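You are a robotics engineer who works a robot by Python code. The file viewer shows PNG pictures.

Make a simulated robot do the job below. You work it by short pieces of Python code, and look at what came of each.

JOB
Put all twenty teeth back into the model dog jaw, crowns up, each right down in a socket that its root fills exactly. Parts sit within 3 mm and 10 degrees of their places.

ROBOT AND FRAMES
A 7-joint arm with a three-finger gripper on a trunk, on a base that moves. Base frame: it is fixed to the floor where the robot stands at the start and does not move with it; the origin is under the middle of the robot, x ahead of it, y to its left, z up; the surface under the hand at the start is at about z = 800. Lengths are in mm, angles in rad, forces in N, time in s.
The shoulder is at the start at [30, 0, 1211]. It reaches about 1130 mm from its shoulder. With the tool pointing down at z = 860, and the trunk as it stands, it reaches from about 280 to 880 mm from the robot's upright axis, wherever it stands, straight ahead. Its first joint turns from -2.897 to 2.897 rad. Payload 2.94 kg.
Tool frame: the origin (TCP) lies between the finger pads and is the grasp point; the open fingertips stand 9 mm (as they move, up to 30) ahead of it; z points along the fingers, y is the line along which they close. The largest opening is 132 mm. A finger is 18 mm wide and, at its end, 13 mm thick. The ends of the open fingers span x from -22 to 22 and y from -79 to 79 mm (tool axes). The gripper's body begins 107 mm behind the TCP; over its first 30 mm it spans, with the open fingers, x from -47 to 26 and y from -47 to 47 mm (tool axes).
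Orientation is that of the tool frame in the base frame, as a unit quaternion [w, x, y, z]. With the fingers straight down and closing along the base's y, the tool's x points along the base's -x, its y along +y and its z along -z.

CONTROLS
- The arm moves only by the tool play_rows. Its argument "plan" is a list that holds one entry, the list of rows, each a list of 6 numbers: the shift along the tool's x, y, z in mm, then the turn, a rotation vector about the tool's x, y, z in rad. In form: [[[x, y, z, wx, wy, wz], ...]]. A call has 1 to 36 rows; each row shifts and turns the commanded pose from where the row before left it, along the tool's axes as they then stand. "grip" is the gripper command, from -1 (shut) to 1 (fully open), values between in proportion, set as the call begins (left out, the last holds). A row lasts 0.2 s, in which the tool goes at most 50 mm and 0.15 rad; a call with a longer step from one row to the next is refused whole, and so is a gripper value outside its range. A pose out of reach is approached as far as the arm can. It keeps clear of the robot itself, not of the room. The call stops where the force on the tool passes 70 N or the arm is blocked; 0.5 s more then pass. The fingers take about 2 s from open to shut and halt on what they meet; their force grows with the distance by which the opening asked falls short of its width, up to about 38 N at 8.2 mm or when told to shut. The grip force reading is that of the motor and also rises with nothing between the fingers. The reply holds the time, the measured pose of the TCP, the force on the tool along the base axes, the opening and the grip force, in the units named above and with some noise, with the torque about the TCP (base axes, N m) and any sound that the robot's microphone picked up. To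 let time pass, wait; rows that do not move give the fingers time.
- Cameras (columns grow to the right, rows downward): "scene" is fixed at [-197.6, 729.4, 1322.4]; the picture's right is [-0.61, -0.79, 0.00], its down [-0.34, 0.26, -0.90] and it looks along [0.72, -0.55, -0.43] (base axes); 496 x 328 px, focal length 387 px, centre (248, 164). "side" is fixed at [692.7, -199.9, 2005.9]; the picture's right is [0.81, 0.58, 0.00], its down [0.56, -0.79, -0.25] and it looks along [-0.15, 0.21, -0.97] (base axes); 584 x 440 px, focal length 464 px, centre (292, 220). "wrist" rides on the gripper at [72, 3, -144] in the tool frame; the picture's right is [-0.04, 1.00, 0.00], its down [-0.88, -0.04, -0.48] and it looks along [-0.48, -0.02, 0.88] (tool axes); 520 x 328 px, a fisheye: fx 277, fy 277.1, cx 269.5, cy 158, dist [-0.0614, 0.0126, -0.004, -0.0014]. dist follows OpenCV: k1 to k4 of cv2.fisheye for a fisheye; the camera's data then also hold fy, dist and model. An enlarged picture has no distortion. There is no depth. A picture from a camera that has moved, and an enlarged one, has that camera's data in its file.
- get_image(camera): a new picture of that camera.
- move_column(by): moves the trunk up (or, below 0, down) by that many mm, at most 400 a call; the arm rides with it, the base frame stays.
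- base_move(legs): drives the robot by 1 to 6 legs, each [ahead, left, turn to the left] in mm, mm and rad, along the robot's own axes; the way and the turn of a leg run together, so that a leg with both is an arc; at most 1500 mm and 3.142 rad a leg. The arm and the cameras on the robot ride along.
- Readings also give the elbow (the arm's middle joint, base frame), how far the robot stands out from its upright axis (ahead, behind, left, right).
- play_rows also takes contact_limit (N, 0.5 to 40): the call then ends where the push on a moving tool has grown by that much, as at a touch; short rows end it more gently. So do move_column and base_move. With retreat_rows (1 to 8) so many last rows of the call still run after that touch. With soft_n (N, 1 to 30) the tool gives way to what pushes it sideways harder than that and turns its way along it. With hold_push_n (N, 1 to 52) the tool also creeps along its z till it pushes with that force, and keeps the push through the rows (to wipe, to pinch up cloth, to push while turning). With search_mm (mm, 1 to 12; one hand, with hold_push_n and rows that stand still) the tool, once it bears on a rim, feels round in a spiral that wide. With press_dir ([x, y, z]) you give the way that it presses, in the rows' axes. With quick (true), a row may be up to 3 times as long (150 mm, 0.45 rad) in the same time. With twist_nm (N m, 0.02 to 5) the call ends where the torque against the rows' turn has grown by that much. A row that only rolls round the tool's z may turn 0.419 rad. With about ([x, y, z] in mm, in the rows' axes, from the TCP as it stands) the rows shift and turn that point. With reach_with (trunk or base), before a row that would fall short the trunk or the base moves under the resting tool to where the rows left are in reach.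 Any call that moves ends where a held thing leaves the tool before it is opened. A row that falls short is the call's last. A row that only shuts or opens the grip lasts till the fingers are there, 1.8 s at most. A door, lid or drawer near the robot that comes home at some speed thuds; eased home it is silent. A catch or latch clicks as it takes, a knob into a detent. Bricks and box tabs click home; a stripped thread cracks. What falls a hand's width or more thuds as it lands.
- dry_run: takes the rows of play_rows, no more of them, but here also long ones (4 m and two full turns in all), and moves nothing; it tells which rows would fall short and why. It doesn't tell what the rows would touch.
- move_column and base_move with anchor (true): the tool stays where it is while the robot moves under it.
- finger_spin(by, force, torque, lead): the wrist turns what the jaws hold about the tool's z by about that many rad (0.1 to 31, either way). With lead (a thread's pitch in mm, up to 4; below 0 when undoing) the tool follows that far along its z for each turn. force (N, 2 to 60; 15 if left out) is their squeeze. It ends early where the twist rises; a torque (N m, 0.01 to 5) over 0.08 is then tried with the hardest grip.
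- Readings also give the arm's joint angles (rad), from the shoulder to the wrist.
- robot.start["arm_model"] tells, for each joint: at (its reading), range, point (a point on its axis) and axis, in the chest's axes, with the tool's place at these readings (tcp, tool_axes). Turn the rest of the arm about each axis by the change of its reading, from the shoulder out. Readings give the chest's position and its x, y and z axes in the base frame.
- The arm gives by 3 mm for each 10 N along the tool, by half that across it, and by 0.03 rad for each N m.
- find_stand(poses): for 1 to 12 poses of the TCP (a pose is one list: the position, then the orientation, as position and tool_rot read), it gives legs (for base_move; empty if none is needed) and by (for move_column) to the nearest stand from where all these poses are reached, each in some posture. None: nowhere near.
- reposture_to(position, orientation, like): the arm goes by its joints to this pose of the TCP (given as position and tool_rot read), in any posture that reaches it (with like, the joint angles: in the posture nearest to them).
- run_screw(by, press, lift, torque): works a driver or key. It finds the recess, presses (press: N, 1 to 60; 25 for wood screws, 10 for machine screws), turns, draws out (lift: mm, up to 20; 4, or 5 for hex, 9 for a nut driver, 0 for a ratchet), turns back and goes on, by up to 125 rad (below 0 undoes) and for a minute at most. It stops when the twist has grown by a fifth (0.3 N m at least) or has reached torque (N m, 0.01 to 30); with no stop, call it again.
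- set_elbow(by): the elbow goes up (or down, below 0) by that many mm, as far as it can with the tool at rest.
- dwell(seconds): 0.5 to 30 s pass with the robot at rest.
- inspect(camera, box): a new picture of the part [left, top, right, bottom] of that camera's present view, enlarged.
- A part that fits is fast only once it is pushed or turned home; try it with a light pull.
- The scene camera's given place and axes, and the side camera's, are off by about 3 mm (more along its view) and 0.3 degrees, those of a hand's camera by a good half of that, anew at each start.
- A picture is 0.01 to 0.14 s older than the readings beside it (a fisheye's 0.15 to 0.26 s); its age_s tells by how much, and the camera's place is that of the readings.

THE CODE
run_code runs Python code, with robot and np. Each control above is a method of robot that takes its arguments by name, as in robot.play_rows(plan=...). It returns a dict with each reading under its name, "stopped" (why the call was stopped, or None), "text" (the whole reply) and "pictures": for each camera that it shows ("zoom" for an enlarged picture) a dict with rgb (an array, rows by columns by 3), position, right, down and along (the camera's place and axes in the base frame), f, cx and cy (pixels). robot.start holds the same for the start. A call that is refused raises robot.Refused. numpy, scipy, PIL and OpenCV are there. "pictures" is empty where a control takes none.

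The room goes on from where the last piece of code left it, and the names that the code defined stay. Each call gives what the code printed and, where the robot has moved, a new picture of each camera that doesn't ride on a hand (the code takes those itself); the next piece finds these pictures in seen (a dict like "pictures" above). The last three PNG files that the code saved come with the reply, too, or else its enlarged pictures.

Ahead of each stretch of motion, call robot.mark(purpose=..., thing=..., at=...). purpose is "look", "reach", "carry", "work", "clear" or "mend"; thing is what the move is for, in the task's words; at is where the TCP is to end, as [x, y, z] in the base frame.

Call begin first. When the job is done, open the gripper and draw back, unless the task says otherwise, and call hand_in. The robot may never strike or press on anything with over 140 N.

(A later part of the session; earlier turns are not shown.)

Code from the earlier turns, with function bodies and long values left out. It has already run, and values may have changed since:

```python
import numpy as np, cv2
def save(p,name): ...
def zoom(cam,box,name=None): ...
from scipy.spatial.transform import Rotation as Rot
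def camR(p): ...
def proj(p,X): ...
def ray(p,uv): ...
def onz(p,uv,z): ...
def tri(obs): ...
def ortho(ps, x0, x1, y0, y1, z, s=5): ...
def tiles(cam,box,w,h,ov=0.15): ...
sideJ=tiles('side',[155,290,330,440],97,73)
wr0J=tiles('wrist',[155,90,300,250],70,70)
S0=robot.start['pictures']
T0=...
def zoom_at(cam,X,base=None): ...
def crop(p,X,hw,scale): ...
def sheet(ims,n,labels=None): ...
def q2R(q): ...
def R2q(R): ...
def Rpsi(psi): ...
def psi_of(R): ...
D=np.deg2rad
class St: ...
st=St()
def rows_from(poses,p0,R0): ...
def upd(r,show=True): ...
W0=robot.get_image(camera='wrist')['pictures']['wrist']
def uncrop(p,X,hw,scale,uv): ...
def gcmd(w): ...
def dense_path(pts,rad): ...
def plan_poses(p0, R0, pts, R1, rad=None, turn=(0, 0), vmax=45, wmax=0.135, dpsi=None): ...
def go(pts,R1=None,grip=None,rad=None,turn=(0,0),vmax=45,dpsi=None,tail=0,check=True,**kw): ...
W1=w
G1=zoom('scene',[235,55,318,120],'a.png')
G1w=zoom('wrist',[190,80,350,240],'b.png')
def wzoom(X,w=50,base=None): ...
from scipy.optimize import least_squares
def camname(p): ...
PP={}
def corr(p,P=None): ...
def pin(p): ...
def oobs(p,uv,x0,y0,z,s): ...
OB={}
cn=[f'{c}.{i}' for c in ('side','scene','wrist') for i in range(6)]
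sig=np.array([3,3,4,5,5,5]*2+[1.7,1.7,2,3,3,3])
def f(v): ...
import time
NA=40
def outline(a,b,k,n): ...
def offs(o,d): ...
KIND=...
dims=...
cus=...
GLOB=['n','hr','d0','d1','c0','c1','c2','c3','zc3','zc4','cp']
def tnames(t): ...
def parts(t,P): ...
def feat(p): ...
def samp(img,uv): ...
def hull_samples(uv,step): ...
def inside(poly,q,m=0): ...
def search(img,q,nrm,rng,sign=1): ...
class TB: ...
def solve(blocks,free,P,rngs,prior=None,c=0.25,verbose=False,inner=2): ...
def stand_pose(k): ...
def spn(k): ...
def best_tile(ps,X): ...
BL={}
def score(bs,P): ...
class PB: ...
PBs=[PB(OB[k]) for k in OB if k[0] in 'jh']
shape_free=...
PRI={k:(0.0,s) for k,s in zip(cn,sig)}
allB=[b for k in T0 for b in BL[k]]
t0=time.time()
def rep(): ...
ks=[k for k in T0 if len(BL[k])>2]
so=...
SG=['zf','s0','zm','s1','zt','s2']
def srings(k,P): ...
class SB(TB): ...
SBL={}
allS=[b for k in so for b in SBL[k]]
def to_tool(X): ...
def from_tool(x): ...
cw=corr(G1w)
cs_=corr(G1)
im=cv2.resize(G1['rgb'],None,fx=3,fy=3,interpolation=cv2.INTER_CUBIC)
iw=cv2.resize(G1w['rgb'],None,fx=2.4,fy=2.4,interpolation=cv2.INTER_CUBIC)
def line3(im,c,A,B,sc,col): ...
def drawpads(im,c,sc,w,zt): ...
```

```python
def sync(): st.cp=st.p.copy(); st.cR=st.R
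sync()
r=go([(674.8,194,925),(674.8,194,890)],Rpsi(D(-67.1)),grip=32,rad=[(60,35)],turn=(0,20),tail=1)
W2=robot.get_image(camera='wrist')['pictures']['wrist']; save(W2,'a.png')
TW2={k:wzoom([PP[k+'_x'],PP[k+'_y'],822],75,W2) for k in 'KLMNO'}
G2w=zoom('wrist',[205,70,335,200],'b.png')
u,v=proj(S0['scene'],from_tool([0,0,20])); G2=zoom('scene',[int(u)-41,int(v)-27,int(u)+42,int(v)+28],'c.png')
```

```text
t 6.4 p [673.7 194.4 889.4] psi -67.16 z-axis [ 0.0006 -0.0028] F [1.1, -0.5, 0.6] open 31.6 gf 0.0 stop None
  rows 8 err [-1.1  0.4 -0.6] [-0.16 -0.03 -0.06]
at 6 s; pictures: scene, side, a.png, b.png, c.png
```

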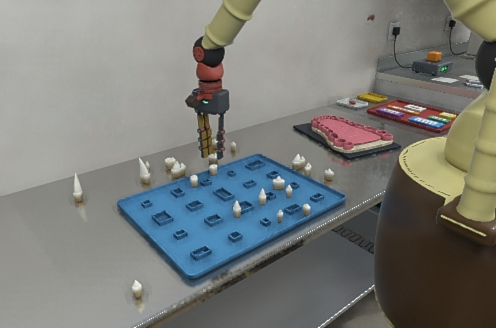

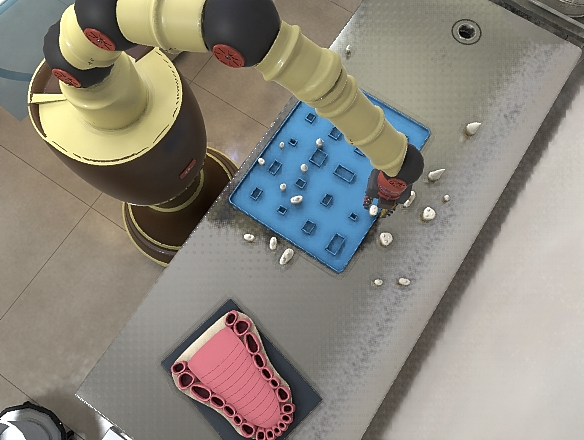

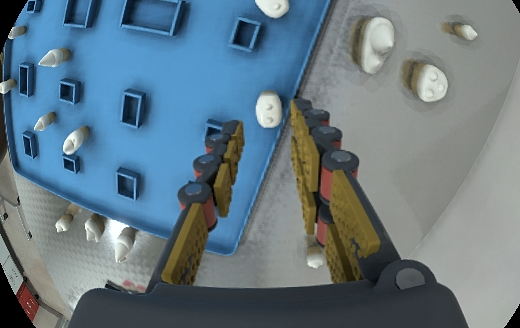

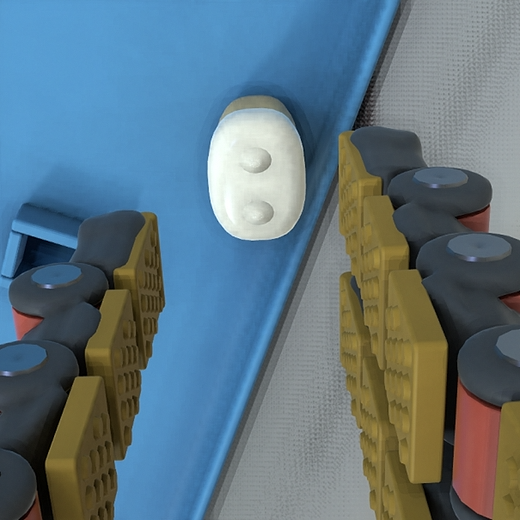

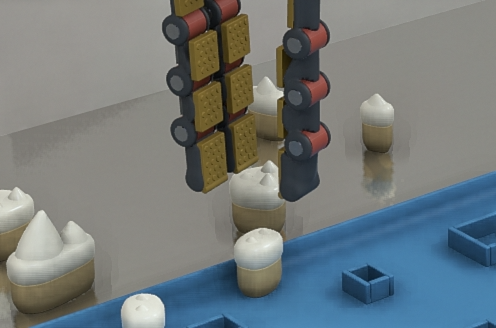

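```python
for k in 'RGDE': TW2[k]=wzoom([PP[k+'_x'],PP[k+'_y'],822],55,W2)
for k in 'KLNORGDE': b=TB(TW2[k],KIND[k],stand_pose(k),spn(k)+['ztab','ztray'],0.3); BL[k].append(b)
class FB:
    def __init__(s,p,tp,tR,pts,w=1.0): s.p,s.tp,s.tR,s.pts,s.w=p,tp,tR,pts,w; s.W=np.ones(2*len(pts))
    def names(s): return cn+['ftip','fho','fhw','fx']
    def match(s,P,r): pass
    def res(s,P):
        c=corr(s.p,P); out=[]
        for (xc,sx,sy,ho),uv in s.pts:
            X=s.tp+s.tR.apply([xc*P['fx']+sx*P['fhw'],sy*(ho+P['fho']),P['ftip']]); out+=list((proj(c,X)-uv)*((X-c['position'])@c['along'])/c['f'])
        return np.array(out)
PP.update(ftip=29.,fho=0.,fhw=8.5,fx=13.)
PRI.update(ftip=(29.,0.5),fho=(0.,1.),fhw=(8.6,0.5),fx=(13.,0.5))
t1p=np.array([580.9,50.6,1024.0]); t1R=q2R([0.0,0.342,0.94,0.002])
# tool pose of that stop, from the camera's own (finer) axes
Rct=np.array(camR(robot.start['pictures']['wrist']))@q2R(robot.start['tool_rot']).as_matrix()
def toolR_from_cam(p): return Rot.from_matrix(camR(p).T@Rct)
print(np.rad2deg((toolR_from_cam(W1)*t1R.inv()).as_rotvec()),np.rad2deg((toolR_from_cam(W2)*st.R.inv()).as_rotvec()),to_tool(W2['position']),t1R.inv().apply(W1['position']-t1p))
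fp=[((0,1,-1,20.8),(366,338)),((0,-1,-1,20.8),(386,515)),((1,1,1,20.8),(835,176)),((1,-1,1,20.8),(834,368)),((-1,1,1,20.8),(832,450)),((-1,-1,1,20.8),(832,625))]
FBs=[FB(G1w,t1p,t1R,[(a,(np.array(u)+0.5)/2.4-0.5) for a,u in fp],2.0)]
allB=[b for k in T0 for b in BL[k]]
free=[n for k in T0 for n in spn(k)]+[n for k in so for n in spn(k)]+SG[:4]+shape_free+GLOB+cn+['ztab','ztray','ftip','fho','fhw','fx']
solve(allB+PBs+FBs+allS,free,PP,[2.5,1.5,1.0,0.8,0.8],PRI,verbose=True,inner=1)
rep(); print({k:round(float(PP[k]),2) for k in SG+['ftip','fho','fhw','fx']}); print(FBs[0].res(PP).round(2))
for k in 'KL': print(k,[round(float(PP[n]),2) for n in spn(k)])
print('cam in tool',to_tool(corr(W2)['position']).round(2))
for k in 'KLNORGDE':
    for b in BL[k]: print(k,b.cam,np.median(np.abs(b.res(PP))).round(2),end='; ')
save(sheet([BL[k][-1].draw(PP) for k in 'KLNORGDE'],4,'KLNORGDE'),'a.png')
iw=cv2.resize(G2w['rgb'],None,fx=2,fy=2,interpolation=cv2.INTER_CUBIC); drawpads(iw,corr(G2w),2,31.6,PP['ftip']); save(iw[:800],'b.png')
iw=cv2.resize(G2['rgb'],None,fx=3,fy=3,interpolation=cv2.INTER_CUBIC); drawpads(iw,corr(G2),3,31.6,PP['ftip']); save(iw[200:900,400:1100],'c.png')
```

```text
[-0.08257472  0.08913992 -0.03773496] [ 0.02216593  0.02159876 -0.08649459] [  71.32850175    4.30676803 -142.00076263] [  72.41745009    3.39533065 -142.78937164]
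2.5 median 0.114 step 5.608
1.5 median 0.112 step 0.784
1.0 median 0.107 step 0.535
0.8 median 0.104 step 0.63
0.8 median 0.101 step 0.376
{'n': 2.56, 'hr': 14.68, 'd0': -1.56, 'd1': -0.14, 'c0': -0.06, 'c1': 1.11, 'c2': 1.09, 'c3': 0.04, 'zc3': 25.83, 'zc4': 27.43, 'cp': 1.68, 'ztab': 799.16, 'ztray': 802.89}
[[-1.37  7.05  7.15 -1.92 -1.72 -3.56]
 [-5.08 -0.51  3.6   0.89 -0.66  0.78]
 [ 1.37  1.71  4.07 -0.48 -0.52 -5.47]]
M2 {'a': 12.26, 'b': 8.95, 'k': 0.0}
M1 {'a': 13.94, 'b': 14.61, 'k': 0.26, '0cx': 5.52, '0cy': 8.12, '0tx': 6.13, '0h': 33.01, '0ra': 5.19, '0rb': 4.77, '1cx': 5.0, '1cy': -7.0, '1tx': 5.0, '1h': 33.0, '1ra': 4.5, '1rb': 4.5}
P4 {'a': 22.93, 'b': 9.72, 'k': 0.27, '0cx': 7.31, '0cy': 0.0, '0tx': 3.95, '0h': 48.06, '0ra': 12.97, '0rb': 9.94, '1cx': -12.98, '1cy': 0.0, '1tx': -12.27, '1h': 37.07, '1ra': 8.03, '1rb': 5.4}
P3 {'a': 15.45, 'b': 7.36, 'k': 0.02, '0cx': 0.0, '0cy': 0.0, '0tx': 0.0, '0h': 39.12, '0ra': 9.23, '0rb': 6.35}
P2 {'a': 12.35, 'b': 6.21, 'k': -0.0, '0cx': 0.0, '0cy': 0.0, '0tx': 0.0, '0h': 35.93, '0ra': 7.38, '0rb': 5.32}
P1 {'a': 8.7, 'b': 5.59, 'k': -0.01, '0cx': 0.0, '0cy': 0.0, '0tx': 0.0, '0h': 33.21, '0ra': 6.41, '0rb': 4.77}
C {'a': 13.92, 'b': 8.49, 'k': 0.26, '0cx': 0.1, '0cy': 0.0, '0tx': -10.21, '0h': 72.31, '0ra': 13.32, '0rb': 8.72}
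I3 {'a': 8.57, 'b': 7.23, 'k': 0.0, '0cx': 0.0, '0cy': 0.0, '0tx': 0.0, '0h': 45.09, '0ra': 8.12, '0rb': 6.65}
I2 {'a': 7.17, 'b': 5.77, 'k': 0.01, '0cx': 0.0, '0cy': 0.0, '0tx': 0.0, '0h': 38.05, '0ra': 6.54, '0rb': 4.51}
I1 {'a': 5.97, 'b': 4.53, 'k': 0.02, '0cx': 0.0, '0cy': 0.0, '0tx': 0.0, '0h': 35.04, '0ra': 5.31, '0rb': 4.28}
{'zf': 819.65, 's0': 0.68, 'zm': 834.27, 's1': 0.32, 'zt': 836.0, 's2': 2.0, 'ftip': 28.81, 'fho': -0.17, 'fhw': 8.51, 'fx': 13.03}
[-0.05 -2.51 -0.07 -2.81 -0.12 -2.91 -0.09 -3.27  0.06 -2.27  0.01 -3.3 ]
K [649.1, 275.07, 149.92]
L [676.63, 194.06, 112.65]
cam in tool [  67.83    5.53 -139.24]
K side 0.08; K scene 0.12; K wrist 0.09; K wrist 0.08; L side 0.07; L scene 0.17; L wrist 0.06; L wrist 0.06; N side 0.14; N scene 0.18; N wrist 0.15; N wrist 0.31; O side 0.1; O scene 0.1; O wrist 0.09; O wrist 0.11; R side 0.09; R scene 0.09; R wrist 0.09; R wrist 0.36; G side 0.08; G scene 0.09; G wrist 0.08; G wrist 0.3; D side 0.08; D scene 0.09; D wrist 0.08; D wrist 0.45; E side 0.07; E scene 0.13; E wrist 0.12; E wrist 0.37;
at 6 s; pictures: a.png, b.png, c.png
```

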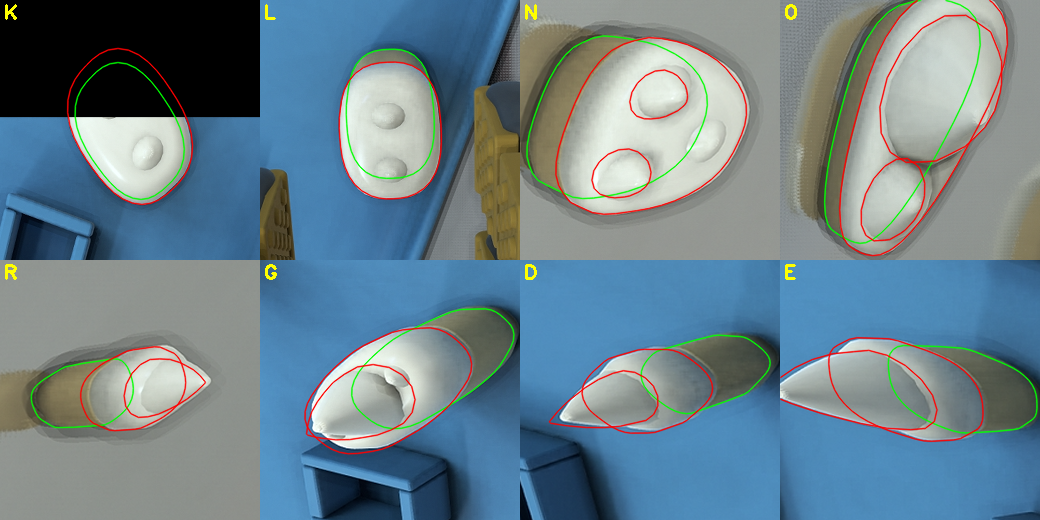

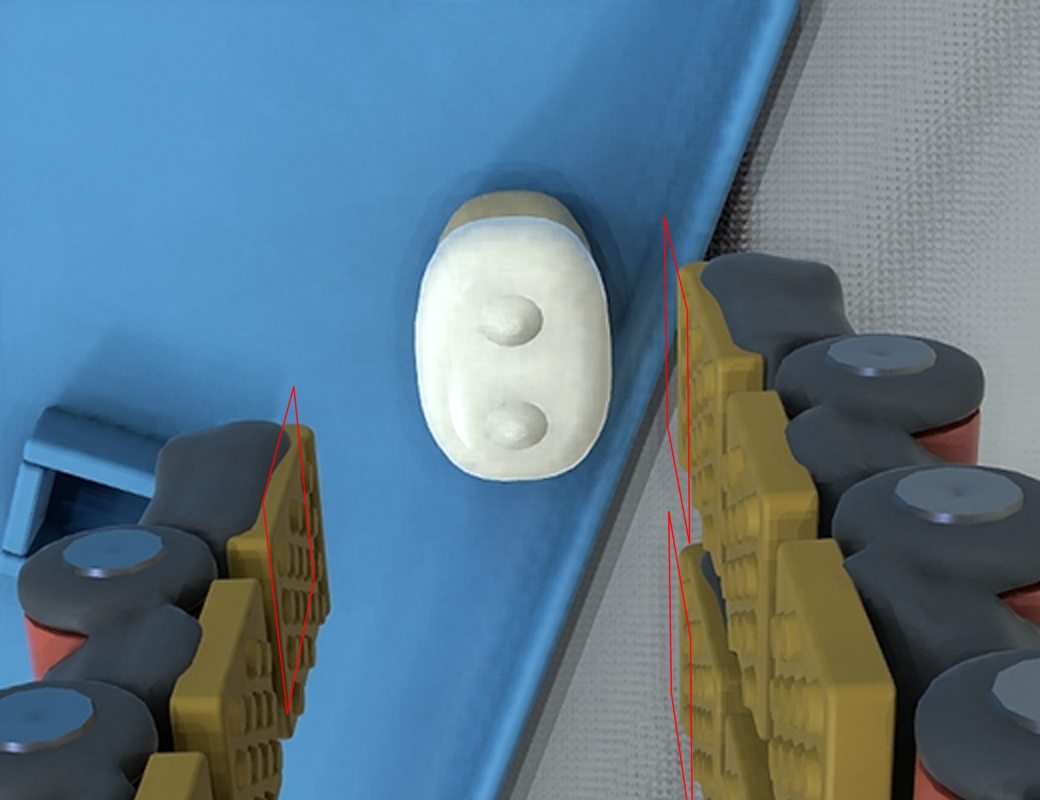

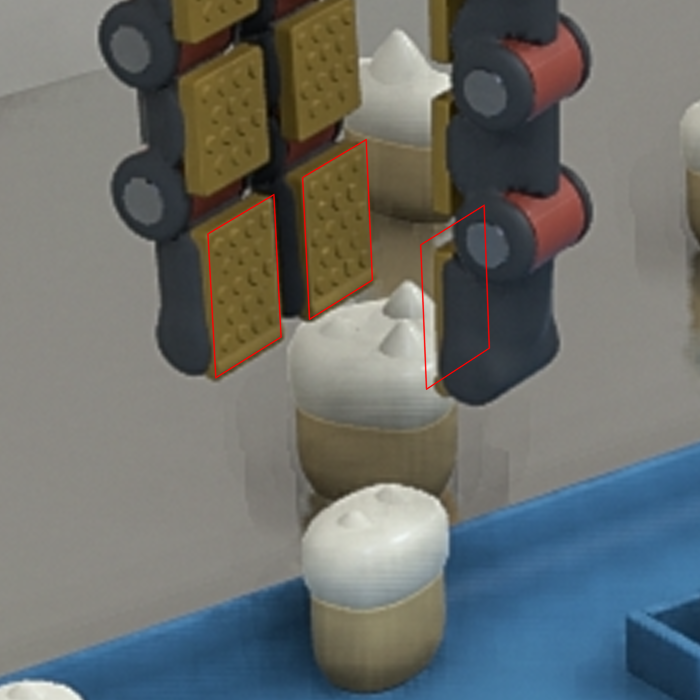

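```python
VIEWS={}   # id -> (reported camera position, reported tcp, reported R)
def vid(p):
    if 'vid' in p: return p['vid']
    for k,v in VIEWS.items():
        if np.allclose(v[0],p['position'],atol=0.26) : p['vid']=k; return k
    raise KeyError
def newview(p,tp=None,tR=None):
    k='v%d'%len(VIEWS); VIEWS[k]=(p['position'].copy(),st.p.copy() if tp is None else tp,st.R if tR is None else tR); p['vid']=k
    for i in range(6): PP[f'{k}.{i}']=0.0; PRI[f'{k}.{i}']=(0.0,1.5 if i<3 else 2.5)
    return k
def vn(k): return [f'{k}.{i}' for i in range(6)]
newview(W0,np.array(robot.start['position']),q2R(robot.start['tool_rot'])); newview(W1,t1p,t1R); newview(W2)
def corr(p,P=None):
    P=P or PP; c=camname(p); v=np.array([P[f'{c}.{i}'] for i in range(6)])
    if c=='wrist': v=v+np.array([P[n] for n in vn(vid(p))])
    if '_R' not in p: U,_,Vt=np.linalg.svd(camR(p)); p['_R']=U@Vt
    R=p['_R']; q=dict(p); del q['_R']; q['position']=p['position']+v[:3]@R; R2=Rot.from_rotvec(v[3:]*1e-3).as_matrix()@R
    q['right'],q['down'],q['along']=R2; q['cam']=c; return q
def camnames(p): c=camname(p); return [f'{c}.{i}' for i in range(6)]+(vn(vid(p)) if c=='wrist' else [])
TB.names=lambda s: s.pn+tnames(s.t)+GLOB+camnames(s.p)
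SB.names=lambda s: spn(s.k)+SG+camnames(s.p)+['dx','dy']
PB.names=lambda s: cn+vn('v0')+vn('v1')
vfree=[n for k in VIEWS for n in vn(k)]
free=[n for k in T0 for n in spn(k)]+[n for k in so for n in spn(k)]+SG[:4]+shape_free+GLOB+cn+['ztab','ztray']+vfree
solve(allB+PBs+allS,free,PP,[2.0,1.5,1.0,0.8,0.8],PRI,verbose=True,inner=1)
rep(); print({k:round(float(PP[k]),2) for k in SG})
for k,w in zip(VIEWS,(W0,W1,W2)):
    c=corr(w); print(k,np.array([PP[n] for n in vn(k)]).round(2),'rep cam in tool',VIEWS[k][2].inv().apply(VIEWS[k][0]-VIEWS[k][1]).round(2),'fit cam in tool',VIEWS[k][2].inv().apply(c['position']-VIEWS[k][1]).round(2))
for k in 'KLNORGDE':
    for b in BL[k]: print(k,b.cam,np.median(np.abs(b.res(PP))).round(2),end='; ')
```

```text
2.0 median 0.103 step 3.944
1.5 median 0.087 step 1.17
1.0 median 0.083 step 0.467
0.8 median 0.082 step 0.305
0.8 median 0.081 step 0.157
{'n': 2.57, 'hr': 14.78, 'd0': -1.57, 'd1': -0.13, 'c0': -0.01, 'c1': 1.11, 'c2': 1.12, 'c3': 0.05, 'zc3': 25.84, 'zc4': 27.47, 'cp': 1.66, 'ztab': 800.43, 'ztray': 804.38}
[[ 0.01  2.04  4.35  0.16  0.88 -0.25]
 [ 0.35 -0.89 -0.07  1.21  3.43  2.34]
 [ 0.61  0.02  1.06  0.62  0.39 -1.04]]
M2 {'a': 12.25, 'b': 8.93, 'k': -0.0}
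M1 {'a': 13.94, 'b': 14.59, 'k': 0.26, '0cx': 5.59, '0cy': 8.13, '0tx': 6.2, '0h': 33.11, '0ra': 5.19, '0rb': 4.88, '1cx': 5.0, '1cy': -7.0, '1tx': 5.0, '1h': 33.0, '1ra': 4.5, '1rb': 4.5}
P4 {'a': 22.92, 'b': 9.71, 'k': 0.27, '0cx': 7.31, '0cy': 0.0, '0tx': 3.86, '0h': 48.25, '0ra': 13.14, '0rb': 9.94, '1cx': -12.89, '1cy': 0.0, '1tx': -12.25, '1h': 37.24, '1ra': 8.29, '1rb': 5.51}
P3 {'a': 15.45, 'b': 7.37, 'k': 0.0, '0cx': 0.0, '0cy': 0.0, '0tx': 0.0, '0h': 39.2, '0ra': 9.28, '0rb': 6.49}
P2 {'a': 12.38, 'b': 6.2, 'k': 0.0, '0cx': 0.0, '0cy': 0.0, '0tx': 0.0, '0h': 36.11, '0ra': 7.47, '0rb': 5.44}
P1 {'a': 8.7, 'b': 5.6, 'k': -0.01, '0cx': 0.0, '0cy': 0.0, '0tx': 0.0, '0h': 33.29, '0ra': 6.43, '0rb': 4.76}
C {'a': 13.93, 'b': 8.46, 'k': 0.27, '0cx': 0.28, '0cy': 0.0, '0tx': -10.87, '0h': 73.17, '0ra': 13.28, '0rb': 8.77}
I3 {'a': 8.57, 'b': 7.2, 'k': -0.0, '0cx': 0.0, '0cy': 0.0, '0tx': 0.0, '0h': 45.31, '0ra': 8.06, '0rb': 7.02}
I2 {'a': 7.17, 'b': 5.75, 'k': 0.01, '0cx': 0.0, '0cy': 0.0, '0tx': 0.0, '0h': 38.12, '0ra': 6.57, '0rb': 5.63}
I1 {'a': 5.97, 'b': 4.5, 'k': 0.01, '0cx': 0.0, '0cy': 0.0, '0tx': 0.0, '0h': 35.06, '0ra': 5.34, '0rb': 4.38}
{'zf': 821.3, 's0': 0.61, 'zm': 835.85, 's1': 0.45, 'zt': 836.0, 's2': 2.0}
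v0 [ 0.73  0.09 -0.32  0.48 -1.7  -1.62] rep cam in tool [  71.59    2.3  -143.56] fit cam in tool [  71.08    3.61 -142.96]
v1 [-0.12 -0.08  0.59 -0.78 -2.38 -1.09] rep cam in tool [  72.42    3.4  -142.79] fit cam in tool [  71.66    3.84 -141.31]
v2 [-0.13 -0.    0.32  0.72  4.35  1.99] rep cam in tool [  71.33    4.31 -142.  ] fit cam in tool [  70.63    4.75 -140.79]
K side 0.08; K scene 0.07; K wrist 0.08; K wrist 0.09; L side 0.06; L scene 0.11; L wrist 0.07; L wrist 0.07; N side 0.14; N scene 0.15; N wrist 0.13; N wrist 0.12; O side 0.1; O scene 0.09; O wrist 0.08; O wrist 0.11; R side 0.08; R scene 0.1; R wrist 0.08; R wrist 0.09; G side 0.08; G scene 0.1; G wrist 0.09; G wrist 0.1; D side 0.07; D scene 0.07; D wrist 0.06; D wrist 0.07; E side 0.06; E scene 0.07; E wrist 0.11; E wrist 0.07;
at 6 s; pictures: none, as the robot has not moved
```

```python
CH=np.array([71.,3.5,-142.]); 
def hand(w,P=None,ch=None):
    c=corr(w,P); R=camR(c).T@Rct; U,_,Vt=np.linalg.svd(R); R=U@Vt
    return R,c['position']-R@(CH if ch is None else ch)
def uu(u,sc,off=(0,0)): return (np.array(u,float)+off+0.5)/sc-0.5
FO=[]
for a,u in fp: FO.append((W1,G1w,a,uu(u,2.4)))
for a,u in [((0,1,-1,15.8),(312,427)),((0,-1,-1,15.8),(330,613)),((1,1,1,15.8),(679,264)),((1,-1,1,15.8),(680,466)),((-1,1,1,15.8),(681,548)),((-1,-1,1,15.8),(681,735))]: FO.append((W2,G2w,a,uu(u,2)))
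for a,u in [((1,1,1,15.8),(214,380)),((1,-1,1,15.8),(283,339)),((-1,1,1,15.8),(310,320)),((-1,-1,1,15.8),(374,280)),((0,1,-1,15.8),(437,392))]: FO.append((W2,G2,a,uu(u,3,(400,200))))
for a,u in [((1,1,1,20.8),(184,381)),((0,1,-1,20.8),(416,363))]: FO.append((W1,G1,a,uu(u,3,(400,500))))
def f(v):
    out=[]
    for w,p,(xc,sx,sy,ho),uv in FO:
        R,o=hand(w,None,v[:3]); c=corr(p); X=o+R@[xc*13+sx*v[3],sy*(ho+v[4]),29.]
        out+=list((proj(c,X)-uv)*((X-c['position'])@c['along'])/c['f'])
    return np.array(out)
s=least_squares(f,[71,3.5,-142,8.5,0]); print(s.x.round(2)); print(s.fun.round(2).reshape(-1,2).T)
CH=s.x[:3].copy()
for k,w in zip(VIEWS,(W0,W1,W2)):
    R,o=hand(w); print(k,'hand-reading',(o-VIEWS[k][1]).round(2),np.rad2deg((Rot.from_matrix(R)*VIEWS[k][2].inv()).as_rotvec()).round(2))
R,o=hand(W2); print('L in hand',R.T@(stand_pose('L')(PP)[1]-o),PP['L_yaw'])
```

```text
[  72.76    4.4  -141.89    9.15    0.42]
[[-0.05 -0.06  0.38  0.32  0.43  0.29 -0.1  -0.11  0.36  0.36  0.3   0.39
   1.31  0.92  1.    1.03 -0.21 -0.61 -0.11]
 [-0.45  0.11 -0.38  0.14 -0.26 -0.46 -0.29 -0.   -0.19 -0.01 -0.18 -0.99
  -0.08 -0.1   0.23  0.29 -0.06 -0.79 -0.69]]
v0 hand-reading [ 1.85 -0.58  1.14] [ 0.14 -0.07 -0.1 ]
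v1 hand-reading [ 0.44 -1.12 -0.6 ] [ 0.04 -0.01 -0.09]
v2 hand-reading [ 0.34 -2.26 -1.02] [-0.14  0.24 -0.17]
L in hand [ 3.54142606  1.34016453 83.98883136] 112.97168081726349
at 6 s; pictures: none, as the robot has not moved
```

```python
HT=17.5; FT=29.3
R,o=hand(W2); d=stand_pose('L')(PP)[1]+[0,0,HT+FT]-o
print(d)
sync(); tgt=st.p+d
r=go([st.p+[d[0],d[1],-12],tgt],Rpsi(D(-67.0)),rad=[(8,8)],vmax=18,tail=1)
def wview(box=(215,85,325,195)):
    w=robot.get_image(camera='wrist')['pictures']['wrist']; k=newview(w); z=zoom('wrist',list(box)); z['vid']=k
    return w,z
W3,z3=wview(); save(z3,'a.png')
def fixzoom(cam,X):
    return zoom_at(cam,X)
s3=zoom_at('scene',[675,194,825]); save(s3,'b.png')
```

```text
[ -0.43774195   3.34368198 -37.20648609]
t 7.8 p [674.4 197.7 851.2] psi -67.16 z-axis [-0.0011 -0.0017] F [0.7, -0.2, 0.2] open 31.6 gf 0.1 stop None
  rows 5 err [ 1.14 -0.04 -0.99] [-0.1   0.06 -0.16]
at 8 s; pictures: scene, side, a.png, b.png
```

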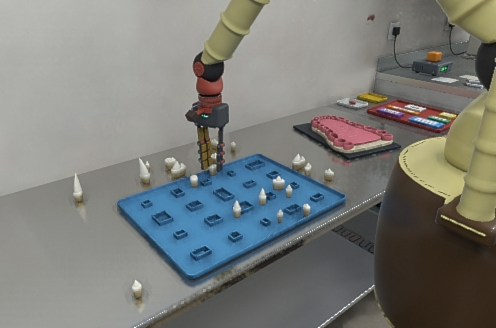

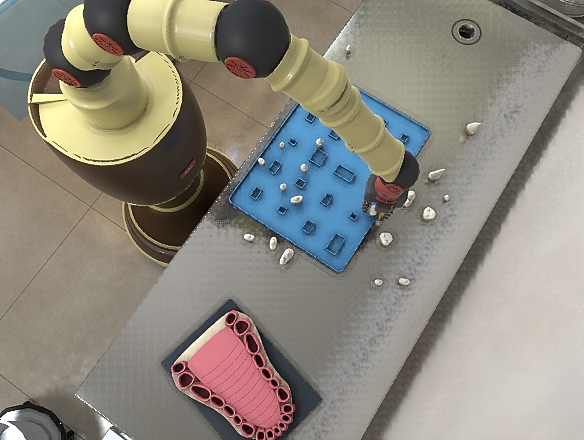

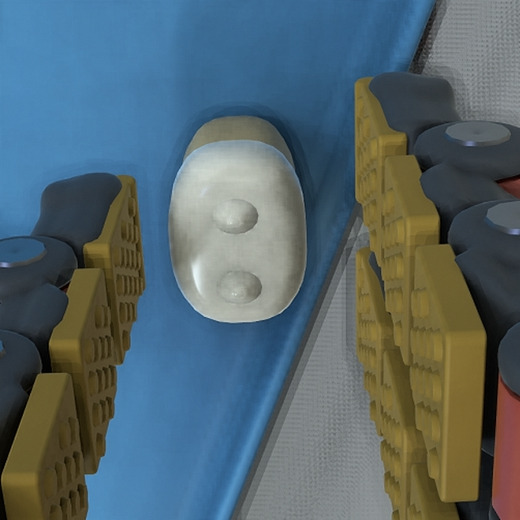

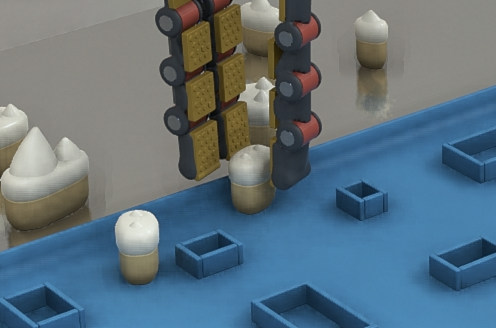

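```python
def fmask(p,w,opening):
    R,o=hand(w); c=corr(p); m=np.zeros(p['rgb'].shape[:2],np.uint8)
    for xc,sy in ((0,-1),(13,1),(-13,1)):
        h=opening/2
        for (z0,z1,y0a,y0b,y1a,y1b,hw) in ((30,3,h-0.2,h+14,h-0.2,h+17,9.6),(3,-45,h-0.2,h+19,h+(21-h)*0.5 if h<21 else h,max(h,21)+20,11),(-45,-105,h+(21-h)*0.5 if h<21 else h,max(h,21)+22,24,50,11)):
            B=np.array([[xc+s*hw,sy*y,z] for s in(-1,1) for z,ys in((z0,(y0a,y0b)),(z1,(y1a,y1b))) for y in ys]); uv=proj(c,B@R.T+o)
            if (((B@R.T+o-c['position'])@c['along'])<5).any(): continue
            cv2.fillConvexPoly(m,cv2.convexHull(np.clip(uv,-5000,5000).astype(np.int32)),1)
    return m.astype(np.float32)
STAND=set(T0); FILLED={}
def wz(w,X,size):
    u,v=proj(corr(w),X); l=int(np.clip(round(u-size/2),0,520-size)); t=int(np.clip(round(v-size/2),0,328-size))
    z=zoom('wrist',[l,t,l+size,t+size]); z['vid']=w['vid']; z['mask']=fmask(z,w,st.r['opening']); return z
def vis(w,X,m=12):
    u,v=proj(corr(w),X); return (m+25<u<495-m) and (m<v<272-m)
def teeth_blocks(w,excl='',nmax=6):
    c=corr(w); L=[]
    for k in STAND:
        X=stand_pose(k)(PP)[1]+[0,0,20]
        if k not in excl and vis(w,X): L.append((np.linalg.norm(X-c['position']),k,X))
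    out={}
    for dist,k,X in sorted(L)[:nmax]:
        z=wz(w,X,int(np.clip(277*75/dist,50,110))); out[k]=TB(z,KIND[k],stand_pose(k),spn(k)+['ztab','ztray'],0.3,z['mask'])
    return out
def seedview(w,wprev):
    for a,b in zip(vn(w['vid']),vn(wprev['vid'])): PP[a]=PP[b]
seedview(W3,W2); tb=teeth_blocks(W3); print(list(tb))
solve(list(tb.values()),vn(W3['vid']),PP,[2,1.2,0.8,0.6],PRI,verbose=True,inner=1)
print(np.array([PP[n] for n in vn(W3['vid'])]).round(2))
R,o=hand(W3); print('hand-reading',(o-st.p).round(2),'L in hand',(R.T@(stand_pose('L')(PP)[1]-o)).round(2))
save(sheet([b.draw(PP) for b in tb.values()],3,list(tb)),'a.png')
z=tb['L'].p; im=z['rgb'].copy(); im[z['mask']>0]=im[z['mask']>0]//2+np.array([100,0,0],np.uint8); save(im,'b.png')
```

```text
['L', 'O', 'M', 'N', 'G', 'B']
2 median 1.551 step 2.997
1.2 median 0.262 step 1.35
0.8 median 0.206 step 0.883
0.6 median 0.194 step 0.834
[ 1.13  0.38  0.98  2.51  2.25 -0.19]
hand-reading [ 0.57 -1.77  1.11] L in hand [ 0.31 -1.28 47.94]
at 8 s; pictures: a.png, b.png
```

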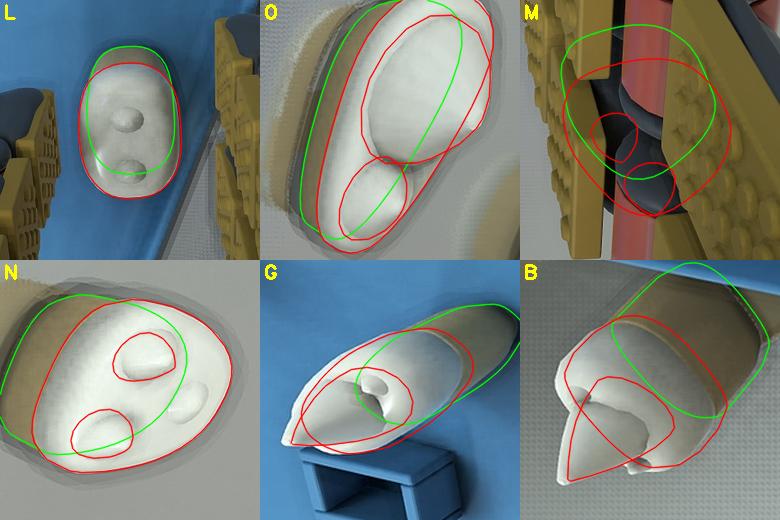

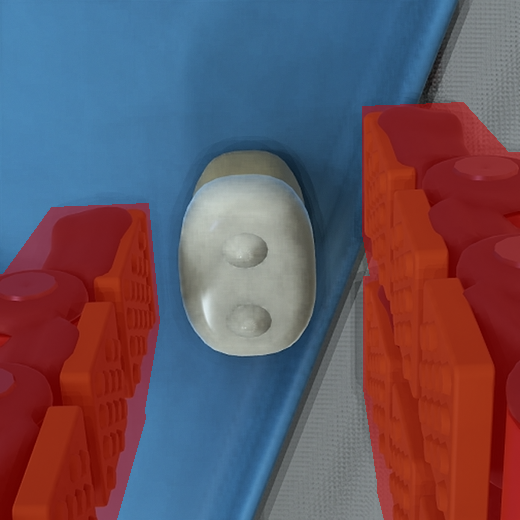

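```python
for n in vn(W3['vid']): PP[n]=0.
solve(list(tb.values()),vn(W3['vid']),PP,[4,3,2.5,2,1.5,1.2,0.8,0.6,0.6],PRI,verbose=True,inner=2)
print(np.array([PP[n] for n in vn(W3['vid'])]).round(2))
R,o=hand(W3); print('hand-reading',(o-st.p).round(2),'L in hand',(R.T@(stand_pose('L')(PP)[1]-o)).round(2),'rep cam',to_tool(W3['position']).round(2))
print({k:(len(b.W),np.median(np.abs(b.res(PP))).round(2)) for k,b in tb.items()})
save(sheet([b.draw(PP) for b in tb.values()],3,list(tb)),'a.png')
```

```text
4 median 0.222 step 1.363
3 median 0.122 step 0.035
2.5 median 0.118 step 0.005
2 median 0.115 step 0.027
1.5 median 0.114 step 0.041
1.2 median 0.112 step 0.031
0.8 median 0.107 step 0.055
0.6 median 0.108 step 0.002
0.6 median 0.108 step 0.001
[ 0.66  0.64  1.71  0.63 -1.33 -0.11]
hand-reading [ 0.76 -2.03  0.46] L in hand [ 0.54 -1.51 47.28] rep cam [  72.7     3.   -144.39]
numpy/_core/fromnumeric.py:3860: RuntimeWarning: Mean of empty slice.
  return _methods._mean(a, axis=axis, dtype=dtype,
numpy/_core/_methods.py:144: RuntimeWarning: invalid value encountered in scalar divide
  ret = ret.dtype.type(ret / rcount)
{'L': (113, np.float64(0.08)), 'O': (203, np.float64(0.11)), 'M': (0, np.float64(nan)), 'N': (174, np.float64(0.12)), 'G': (157, np.float64(0.09)), 'B': (163, np.float64(0.12))}
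at 8 s; pictures: a.png
```

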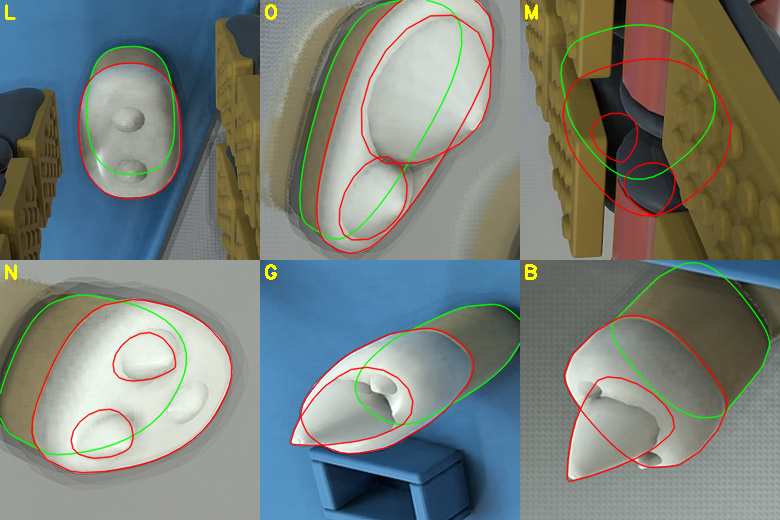

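```python
r=robot.get_image(camera='wrist'); print([k for k in r], r['text']); print(W3['position'],r['pictures']['wrist']['position'],[b.p['position'] for b in tb.values()],[TW2[k]['position'] for k in TW2],W2['position'])
r=robot.dwell(seconds=0.5); upd(r); w=robot.get_image(camera='wrist')['pictures']['wrist']; print(w['position'],to_tool(w['position']))
```

```text
['stopped', 'text', 'taken', 'pictures'] taken
[649.1 266.1 995.5] [649.1 266.1 995.5] [array([649.1, 266.1, 995.5]), array([649.1, 266.1, 995.5]), array([649.1, 266.1, 995.5]), array([649.1, 266.1, 995.5]), array([649.1, 266.1, 995.5]), array([649.1, 266.1, 995.5])] [array([ 649.9,  262.2, 1031.2]), array([ 649.9,  262.2, 1031.2]), array([ 649.9,  262.2, 1031.2]), array([ 649.9,  262.2, 1031.2]), array([ 649.9,  262.2, 1031.2]), array([ 649.9,  262.2, 1031.2]), array([ 649.9,  262.2, 1031.2]), array([ 649.9,  262.2, 1031.2]), array([ 649.9,  262.2, 1031.2])] [ 649.9  262.2 1031.2]
t 8.3 p [674.6 197.8 851.1] psi -67.16 z-axis [-0.0011 -0.0017] F [0.1, 0.3, -0.8] open 31.6 gf 0.1 stop None
[649.2 266.2 995.4] [  72.73633844    2.90410474 -144.38559917]
at 8 s; pictures: scene, side
```

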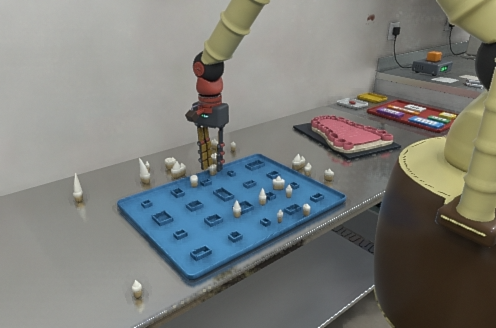

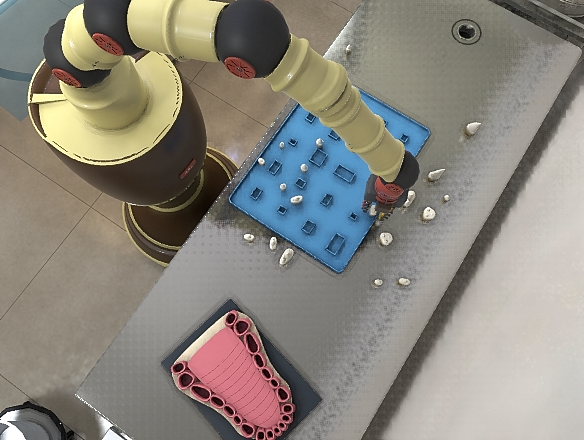

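```python
def rel(rows,grip=None,**kw):
    if grip is not None: kw['grip']=gcmd(grip)
    r=robot.play_rows(plan=[[[float(v) for v in x] for x in rows]],**kw); upd(r)
    for x in rows: st.cp=st.cp+st.cR.apply(x[:3]); st.cR=st.cR*Rot.from_rotvec(x[3:])
    if r['stopped']: print(r['text'])
    return r
Z6=[0.]*6
r=rel([[0.4,-1.5,0.3,0,0,0]]+[Z6]*5,grip=16.5)
def wnew():
    w=robot.get_image(camera='wrist')['pictures']['wrist']; newview(w); return w
def med(b): return (len(b.W),round(float(np.median(np.abs(b.res(PP)))),2) if len(b.W) else None)
def localize(w,blocks):
    solve(blocks,vn(w['vid']),PP,[4,3,2,1.5,1.0,0.7],PRI,inner=2)
    R,o=hand(w); print('view',np.array([PP[n] for n in vn(w['vid'])]).round(2),'hand',o.round(2),'-reading',(o-st.p).round(2),'psi %.2f'%np.rad2deg(psi_of(Rot.from_matrix(R))),'zax',R[:2,2].round(4),[med(b) for b in blocks])
    return R,o
W4=wnew(); tb4=teeth_blocks(W4,excl='LM'); R,o=localize(W4,list(tb4.values()))
HN=['hx','hy','hz','hrx','hry','hyaw']
FLIP=np.diag([1.,-1,-1])
def inhand(P): return Rot.from_rotvec(D([P['hrx'],P['hry'],0])).as_matrix()@FLIP@Rot.from_rotvec([0,0,D(P['hyaw'])]).as_matrix()
def held_local(P):
    Rt=inhand(P); return Rt,np.array([P['hx'],P['hy'],P['hz']])-Rt@[0,0,20.5]   # hx,hy,hz: middle of the collar
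def held_pose(w):
    def f(P):
        R,o=hand(w,P); Rt,ot=held_local(P); return R@Rt,o+R@ot
    return f
def set_held_from(k,w):
    R,o=hand(w); Rs,os_=stand_pose(k)(PP); c=R.T@(os_+[0,0,20.5]-o); M=FLIP@R.T@Rs
    PP.update(hx=c[0],hy=c[1],hz=c[2],hrx=0.,hry=0.,hyaw=np.rad2deg(np.arctan2(M[1,0],M[0,0])))
def held_block(w,t,size=None):
    R,o=held_pose(w)(PP); z=wz(w,o+R@[0,0,20],size or (75 if t not in('P4','C','M1') else 110)); return TB(z,t,held_pose(w),HN,1.0,z['mask'])
set_held_from('L',W4); print({k:round(float(PP[k]),2) for k in HN})
hb=held_block(W4,'M2')
sc=zoom_at('scene',[675,194,825]); hb2=TB(sc,'M2',held_pose(W4),HN,0.5)
pr={'hz':(PP['hz'],0.3),'hrx':(0,4),'hry':(0,4)}
solve([hb],HN,PP,[2,1.5,1,0.7],pr); print({k:round(float(PP[k]),2) for k in HN},med(hb))
save(sheet([hb.draw(PP,260,22),hb2.draw(PP,260,30)],2),'a.png')
```

```text
t 9.5 p [671.7 197.3 850.9] psi -67.16 z-axis [-0.0022 -0.0033] F [0.1, 0.3, 0.4] open 20.2 gf 10.9 stop None
view [ 0.23  0.95  1.18  1.54 -0.53 -0.77] hand [673.05 195.91 850.66] -reading [ 1.35 -1.39 -0.24] psi -67.29 zax [-0.0009 -0.0039] [(187, 0.11), (172, 0.12), (154, 0.1), (157, 0.13), (153, 0.09)]
{'hx': -0.52, 'hy': 0.41, 'hz': 25.78, 'hrx': 0.0, 'hry': 0.0, 'hyaw': 0.26}
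{'hx': 0.34, 'hy': -0.19, 'hz': 25.79, 'hrx': -0.2, 'hry': -0.02, 'hyaw': -0.17} (78, 0.08)
at 10 s; pictures: scene, side, a.png
```

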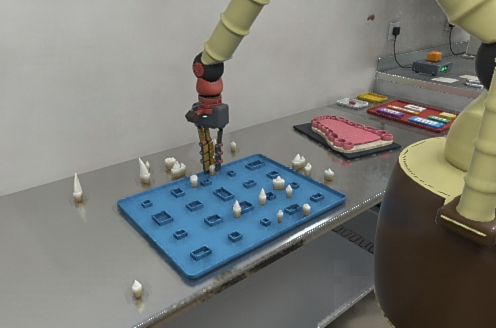

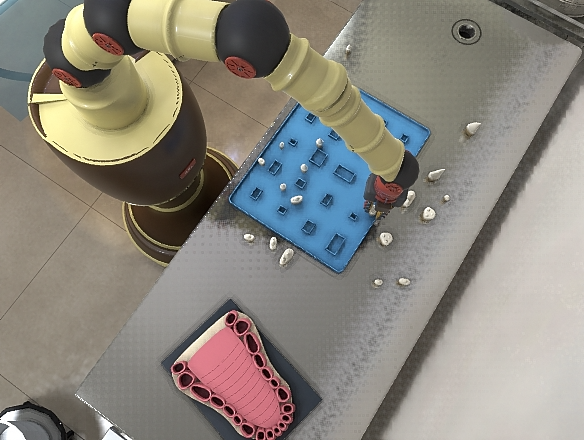

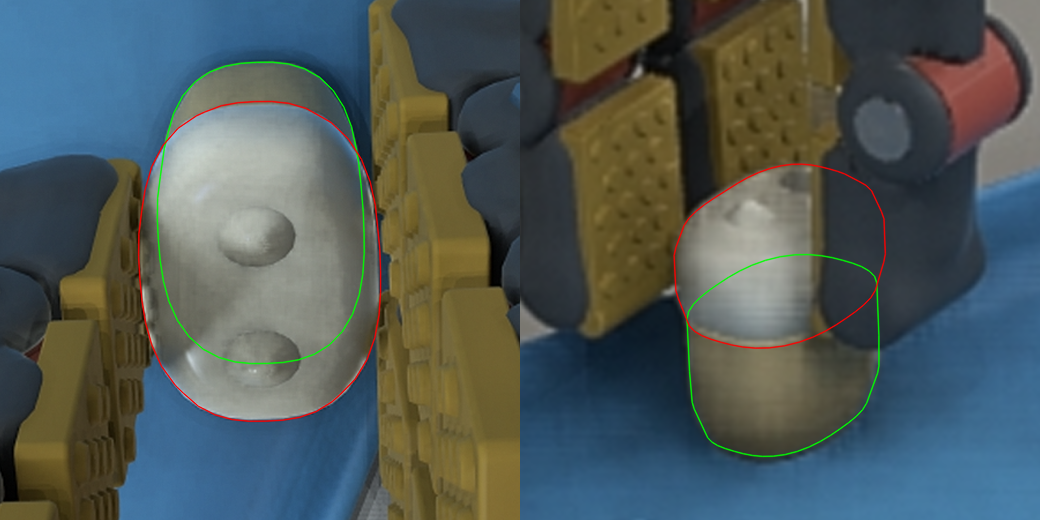

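```python
def sock(k): return np.array([PP[k+'_x'],PP[k+'_y'],PP['zf']])
S=sock('M2l'); print(S,PP['M2l_yaw'])
robot.mark(purpose='carry',thing='small molar to its socket',at=[float(S[0]),float(S[1]),868])
sync(); off=hand(W4)[1]-st.p
tgt=S+[0,0,46.3+26]-[0.8,-1.2,0]
r=go([st.p+[0,0,85],[tgt[0],tgt[1],st.p[2]+85],tgt],Rpsi(D(PP['M2l_yaw']-180)),rad=[(55,70),(70,32)],turn=(30,15),tail=2)
W5=wnew(); save(W5,'a.png')
def sock_blocks(w,nmax=12,hold=None):
    c=corr(w); L=[]
    for k in so:
        X=sock(k)+[0,0,8]
        if k not in FILLED and vis(w,X): 
            d=X-c['position']; ang=np.rad2deg(np.arctan2(np.hypot(*d[:2]),-d[2]))
            if ang<42: L.append((ang,k,X,np.linalg.norm(d)))
    out={}
    for ang,k,X,dist in sorted(L)[:nmax]:
        z=wz(w,X,int(np.clip(277*(75 if k[:2] in('P4','M1') else 60)/dist,50,110))); m=z['mask']
        polys=[]
        if hold: Rr,oo=held_pose(w)(PP); polys+=[x@Rr.T+oo for x in parts(hold,PP)]
        for j in FILLED: Rr,oo=seat_pose(j)(PP); polys+=[x@Rr.T+oo for x in parts(j[:-1],PP)]
        mm=np.zeros(m.shape,np.uint8)
        for x in polys:
            if (((x-c['position'])@c['along'])>20).all(): cv2.fillConvexPoly(mm,cv2.convexHull(np.clip(proj(corr(z),x),-5000,5000).astype(np.int32)),1)
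        m=np.maximum(cv2.dilate(m,np.ones((9,9))),cv2.dilate(mm,np.ones((15,15)))); out[k]=SB(z,k,0.5,m)
    return out
def seat_pose(k):
    def f(P):
        a=D(P[k+'T_yaw']); c,s=np.cos(a),np.sin(a)
        return Rot.from_rotvec(D([P[k+'T_rx'],P[k+'T_ry'],0])).as_matrix()@np.array([[c,-s,0],[s,c,0],[0,0,1.]]),np.array([P[k+'T_x'],P[k+'T_y'],P[k+'T_z']])
    return f
sb5=sock_blocks(W5,hold='M2'); print(list(sb5)); R,o=localize(W5,list(sb5.values()))
hb=held_block(W5,'M2'); solve([hb],HN,PP,[2,1.5,1,0.7],pr); print({k:round(float(PP[k]),2) for k in HN},med(hb))
save(sheet([b.draw(PP) for b in sb5.values()]+[hb.draw(PP)],4,list(sb5)),'b.png')
```

```text
[ 538.31012826 -244.28073838  821.3034005 ] 97.01520322067704
t 13.7 p [ 538.9 -244.3  892.9] psi -82.46 z-axis [0.0028 0.0002] F [-0.8, -0.5, -0.2] open 20.2 gf 11.4 stop None
  rows 16 err [ 1.39 -1.22 -0.7 ] [ 0.01 -0.16  0.53]
['M2l', 'M1l', 'P4l', 'P3l']
view [ 2.46  0.82 -0.55  0.37 -1.68 -0.31] hand [ 540.24 -245.76  893.96] -reading [ 1.34 -1.46  1.06] psi -82.67 zax [0.0055 0.002 ] [(38, 0.05), (21, 0.09), (40, 0.06), (26, 0.02)]
{'hx': 0.29, 'hy': -0.22, 'hz': 25.81, 'hrx': 0.08, 'hry': 0.8, 'hyaw': -1.1} (73, 0.08)
at 14 s; pictures: scene, side, a.png, b.png
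```

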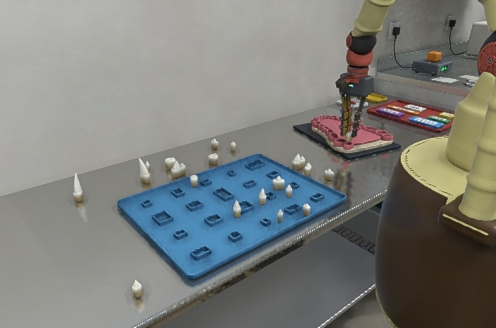

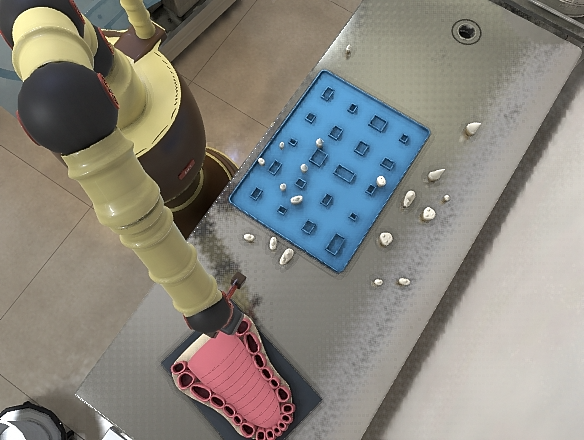

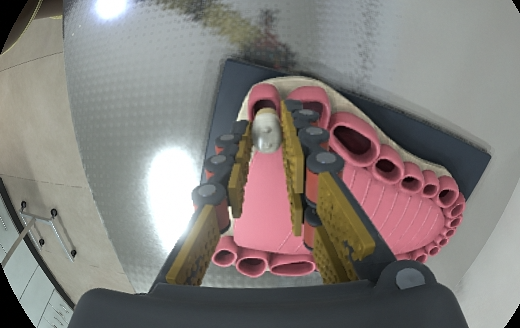

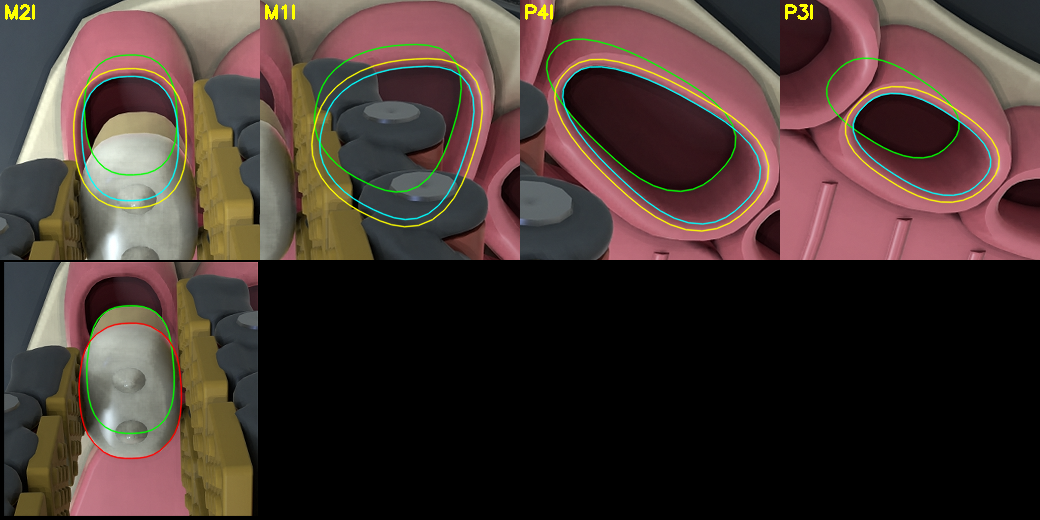

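```python
def sock_blocks(w,nmax=14,hold=None,amax=53):
    c=corr(w); L=[]
    for k in so:
        X=sock(k)+[0,0,8]
        if k not in FILLED and vis(w,X,4): 
            d=X-c['position']; ang=np.rad2deg(np.arctan2(np.hypot(*d[:2]),-d[2]))
            if ang<amax: L.append((ang,k,X,np.linalg.norm(d)))
    out={}; polys=[]
    if hold: Rr,oo=held_pose(w)(PP); polys+=[x@Rr.T+oo for x in parts(hold,PP)]
    for j in FILLED: Rr,oo=seat_pose(j)(PP); polys+=[x@Rr.T+oo for x in parts(j[:-1],PP)]
    for ang,k,X,dist in sorted(L)[:nmax]:
        z=wz(w,X,int(np.clip(277*(75 if k[:2] in('P4','M1') else 60)/dist,50,110))); m=z['mask']; mm=np.zeros(m.shape,np.uint8); cz=corr(z)
        for x in polys:
            if (((x-c['position'])@c['along'])>20).all(): cv2.fillConvexPoly(mm,cv2.convexHull(np.clip(proj(cz,x),-5000,5000).astype(np.int32)),1)
        m=np.maximum(cv2.dilate(m,np.ones((9,9))),cv2.dilate(mm,np.ones((15,15)))); b=SB(z,k,0.5,m); b.match(PP,3)
        if len(b.W)>=8: out[k]=b
    return out
sb5=sock_blocks(W5,hold='M2'); print(list(sb5)); R,o=localize(W5,list(sb5.values()))
def offset(w,k):
    Rt,ot=held_pose(w)(PP); S=sock(k); yaw=np.rad2deg(np.arctan2(Rt[1,0],Rt[0,0])); per=360 if k[:-1] in('M1','P4','C') else 180
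    dy=(PP[k+'_yaw']-yaw+per/2)%per-per/2
    print('root bottom',ot.round(2),'to socket',(S-ot).round(2),'tilt deg',np.rad2deg(Rt[:2,2]).round(2),'dyaw %.2f'%dy)
    return S-ot,dy,Rt
offset(W5,'M2l')
sc=zoom_at('scene',sock('M2l')+[0,0,25]); hb2=TB(sc,'M2',held_pose(W5),HN,0.5); sb2=SB(sc,'M2l')
save(sheet([b.draw(PP) for b in sb5.values()],4,list(sb5)),'a.png')
save(sheet([hb2.draw(PP,260,35),sb2.draw(PP,260,35)],2),'b.png')
```

```text
['M2l', 'M1l', 'P4l', 'P3l', 'P2l', 'P1l', 'M2r', 'M1r', 'Cl', 'P4r']
view [ 2.6   0.64 -0.49  1.53 -1.27  0.73] hand [ 540.32 -245.78  893.9 ] -reading [ 1.42 -1.48  1.  ] psi -82.63 zax [0.0048 0.0008] [(38, 0.07), (20, 0.1), (40, 0.07), (26, 0.03), (38, 0.07), (14, 0.03), (25, 0.06), (63, 0.12), (43, 0.09), (57, 0.09)]
root bottom [ 540.22 -245.2   847.59] to socket [ -1.91   0.92 -26.29] tilt deg [-0.09 -0.83] dyaw 0.74
at 14 s; pictures: a.png, b.png
```

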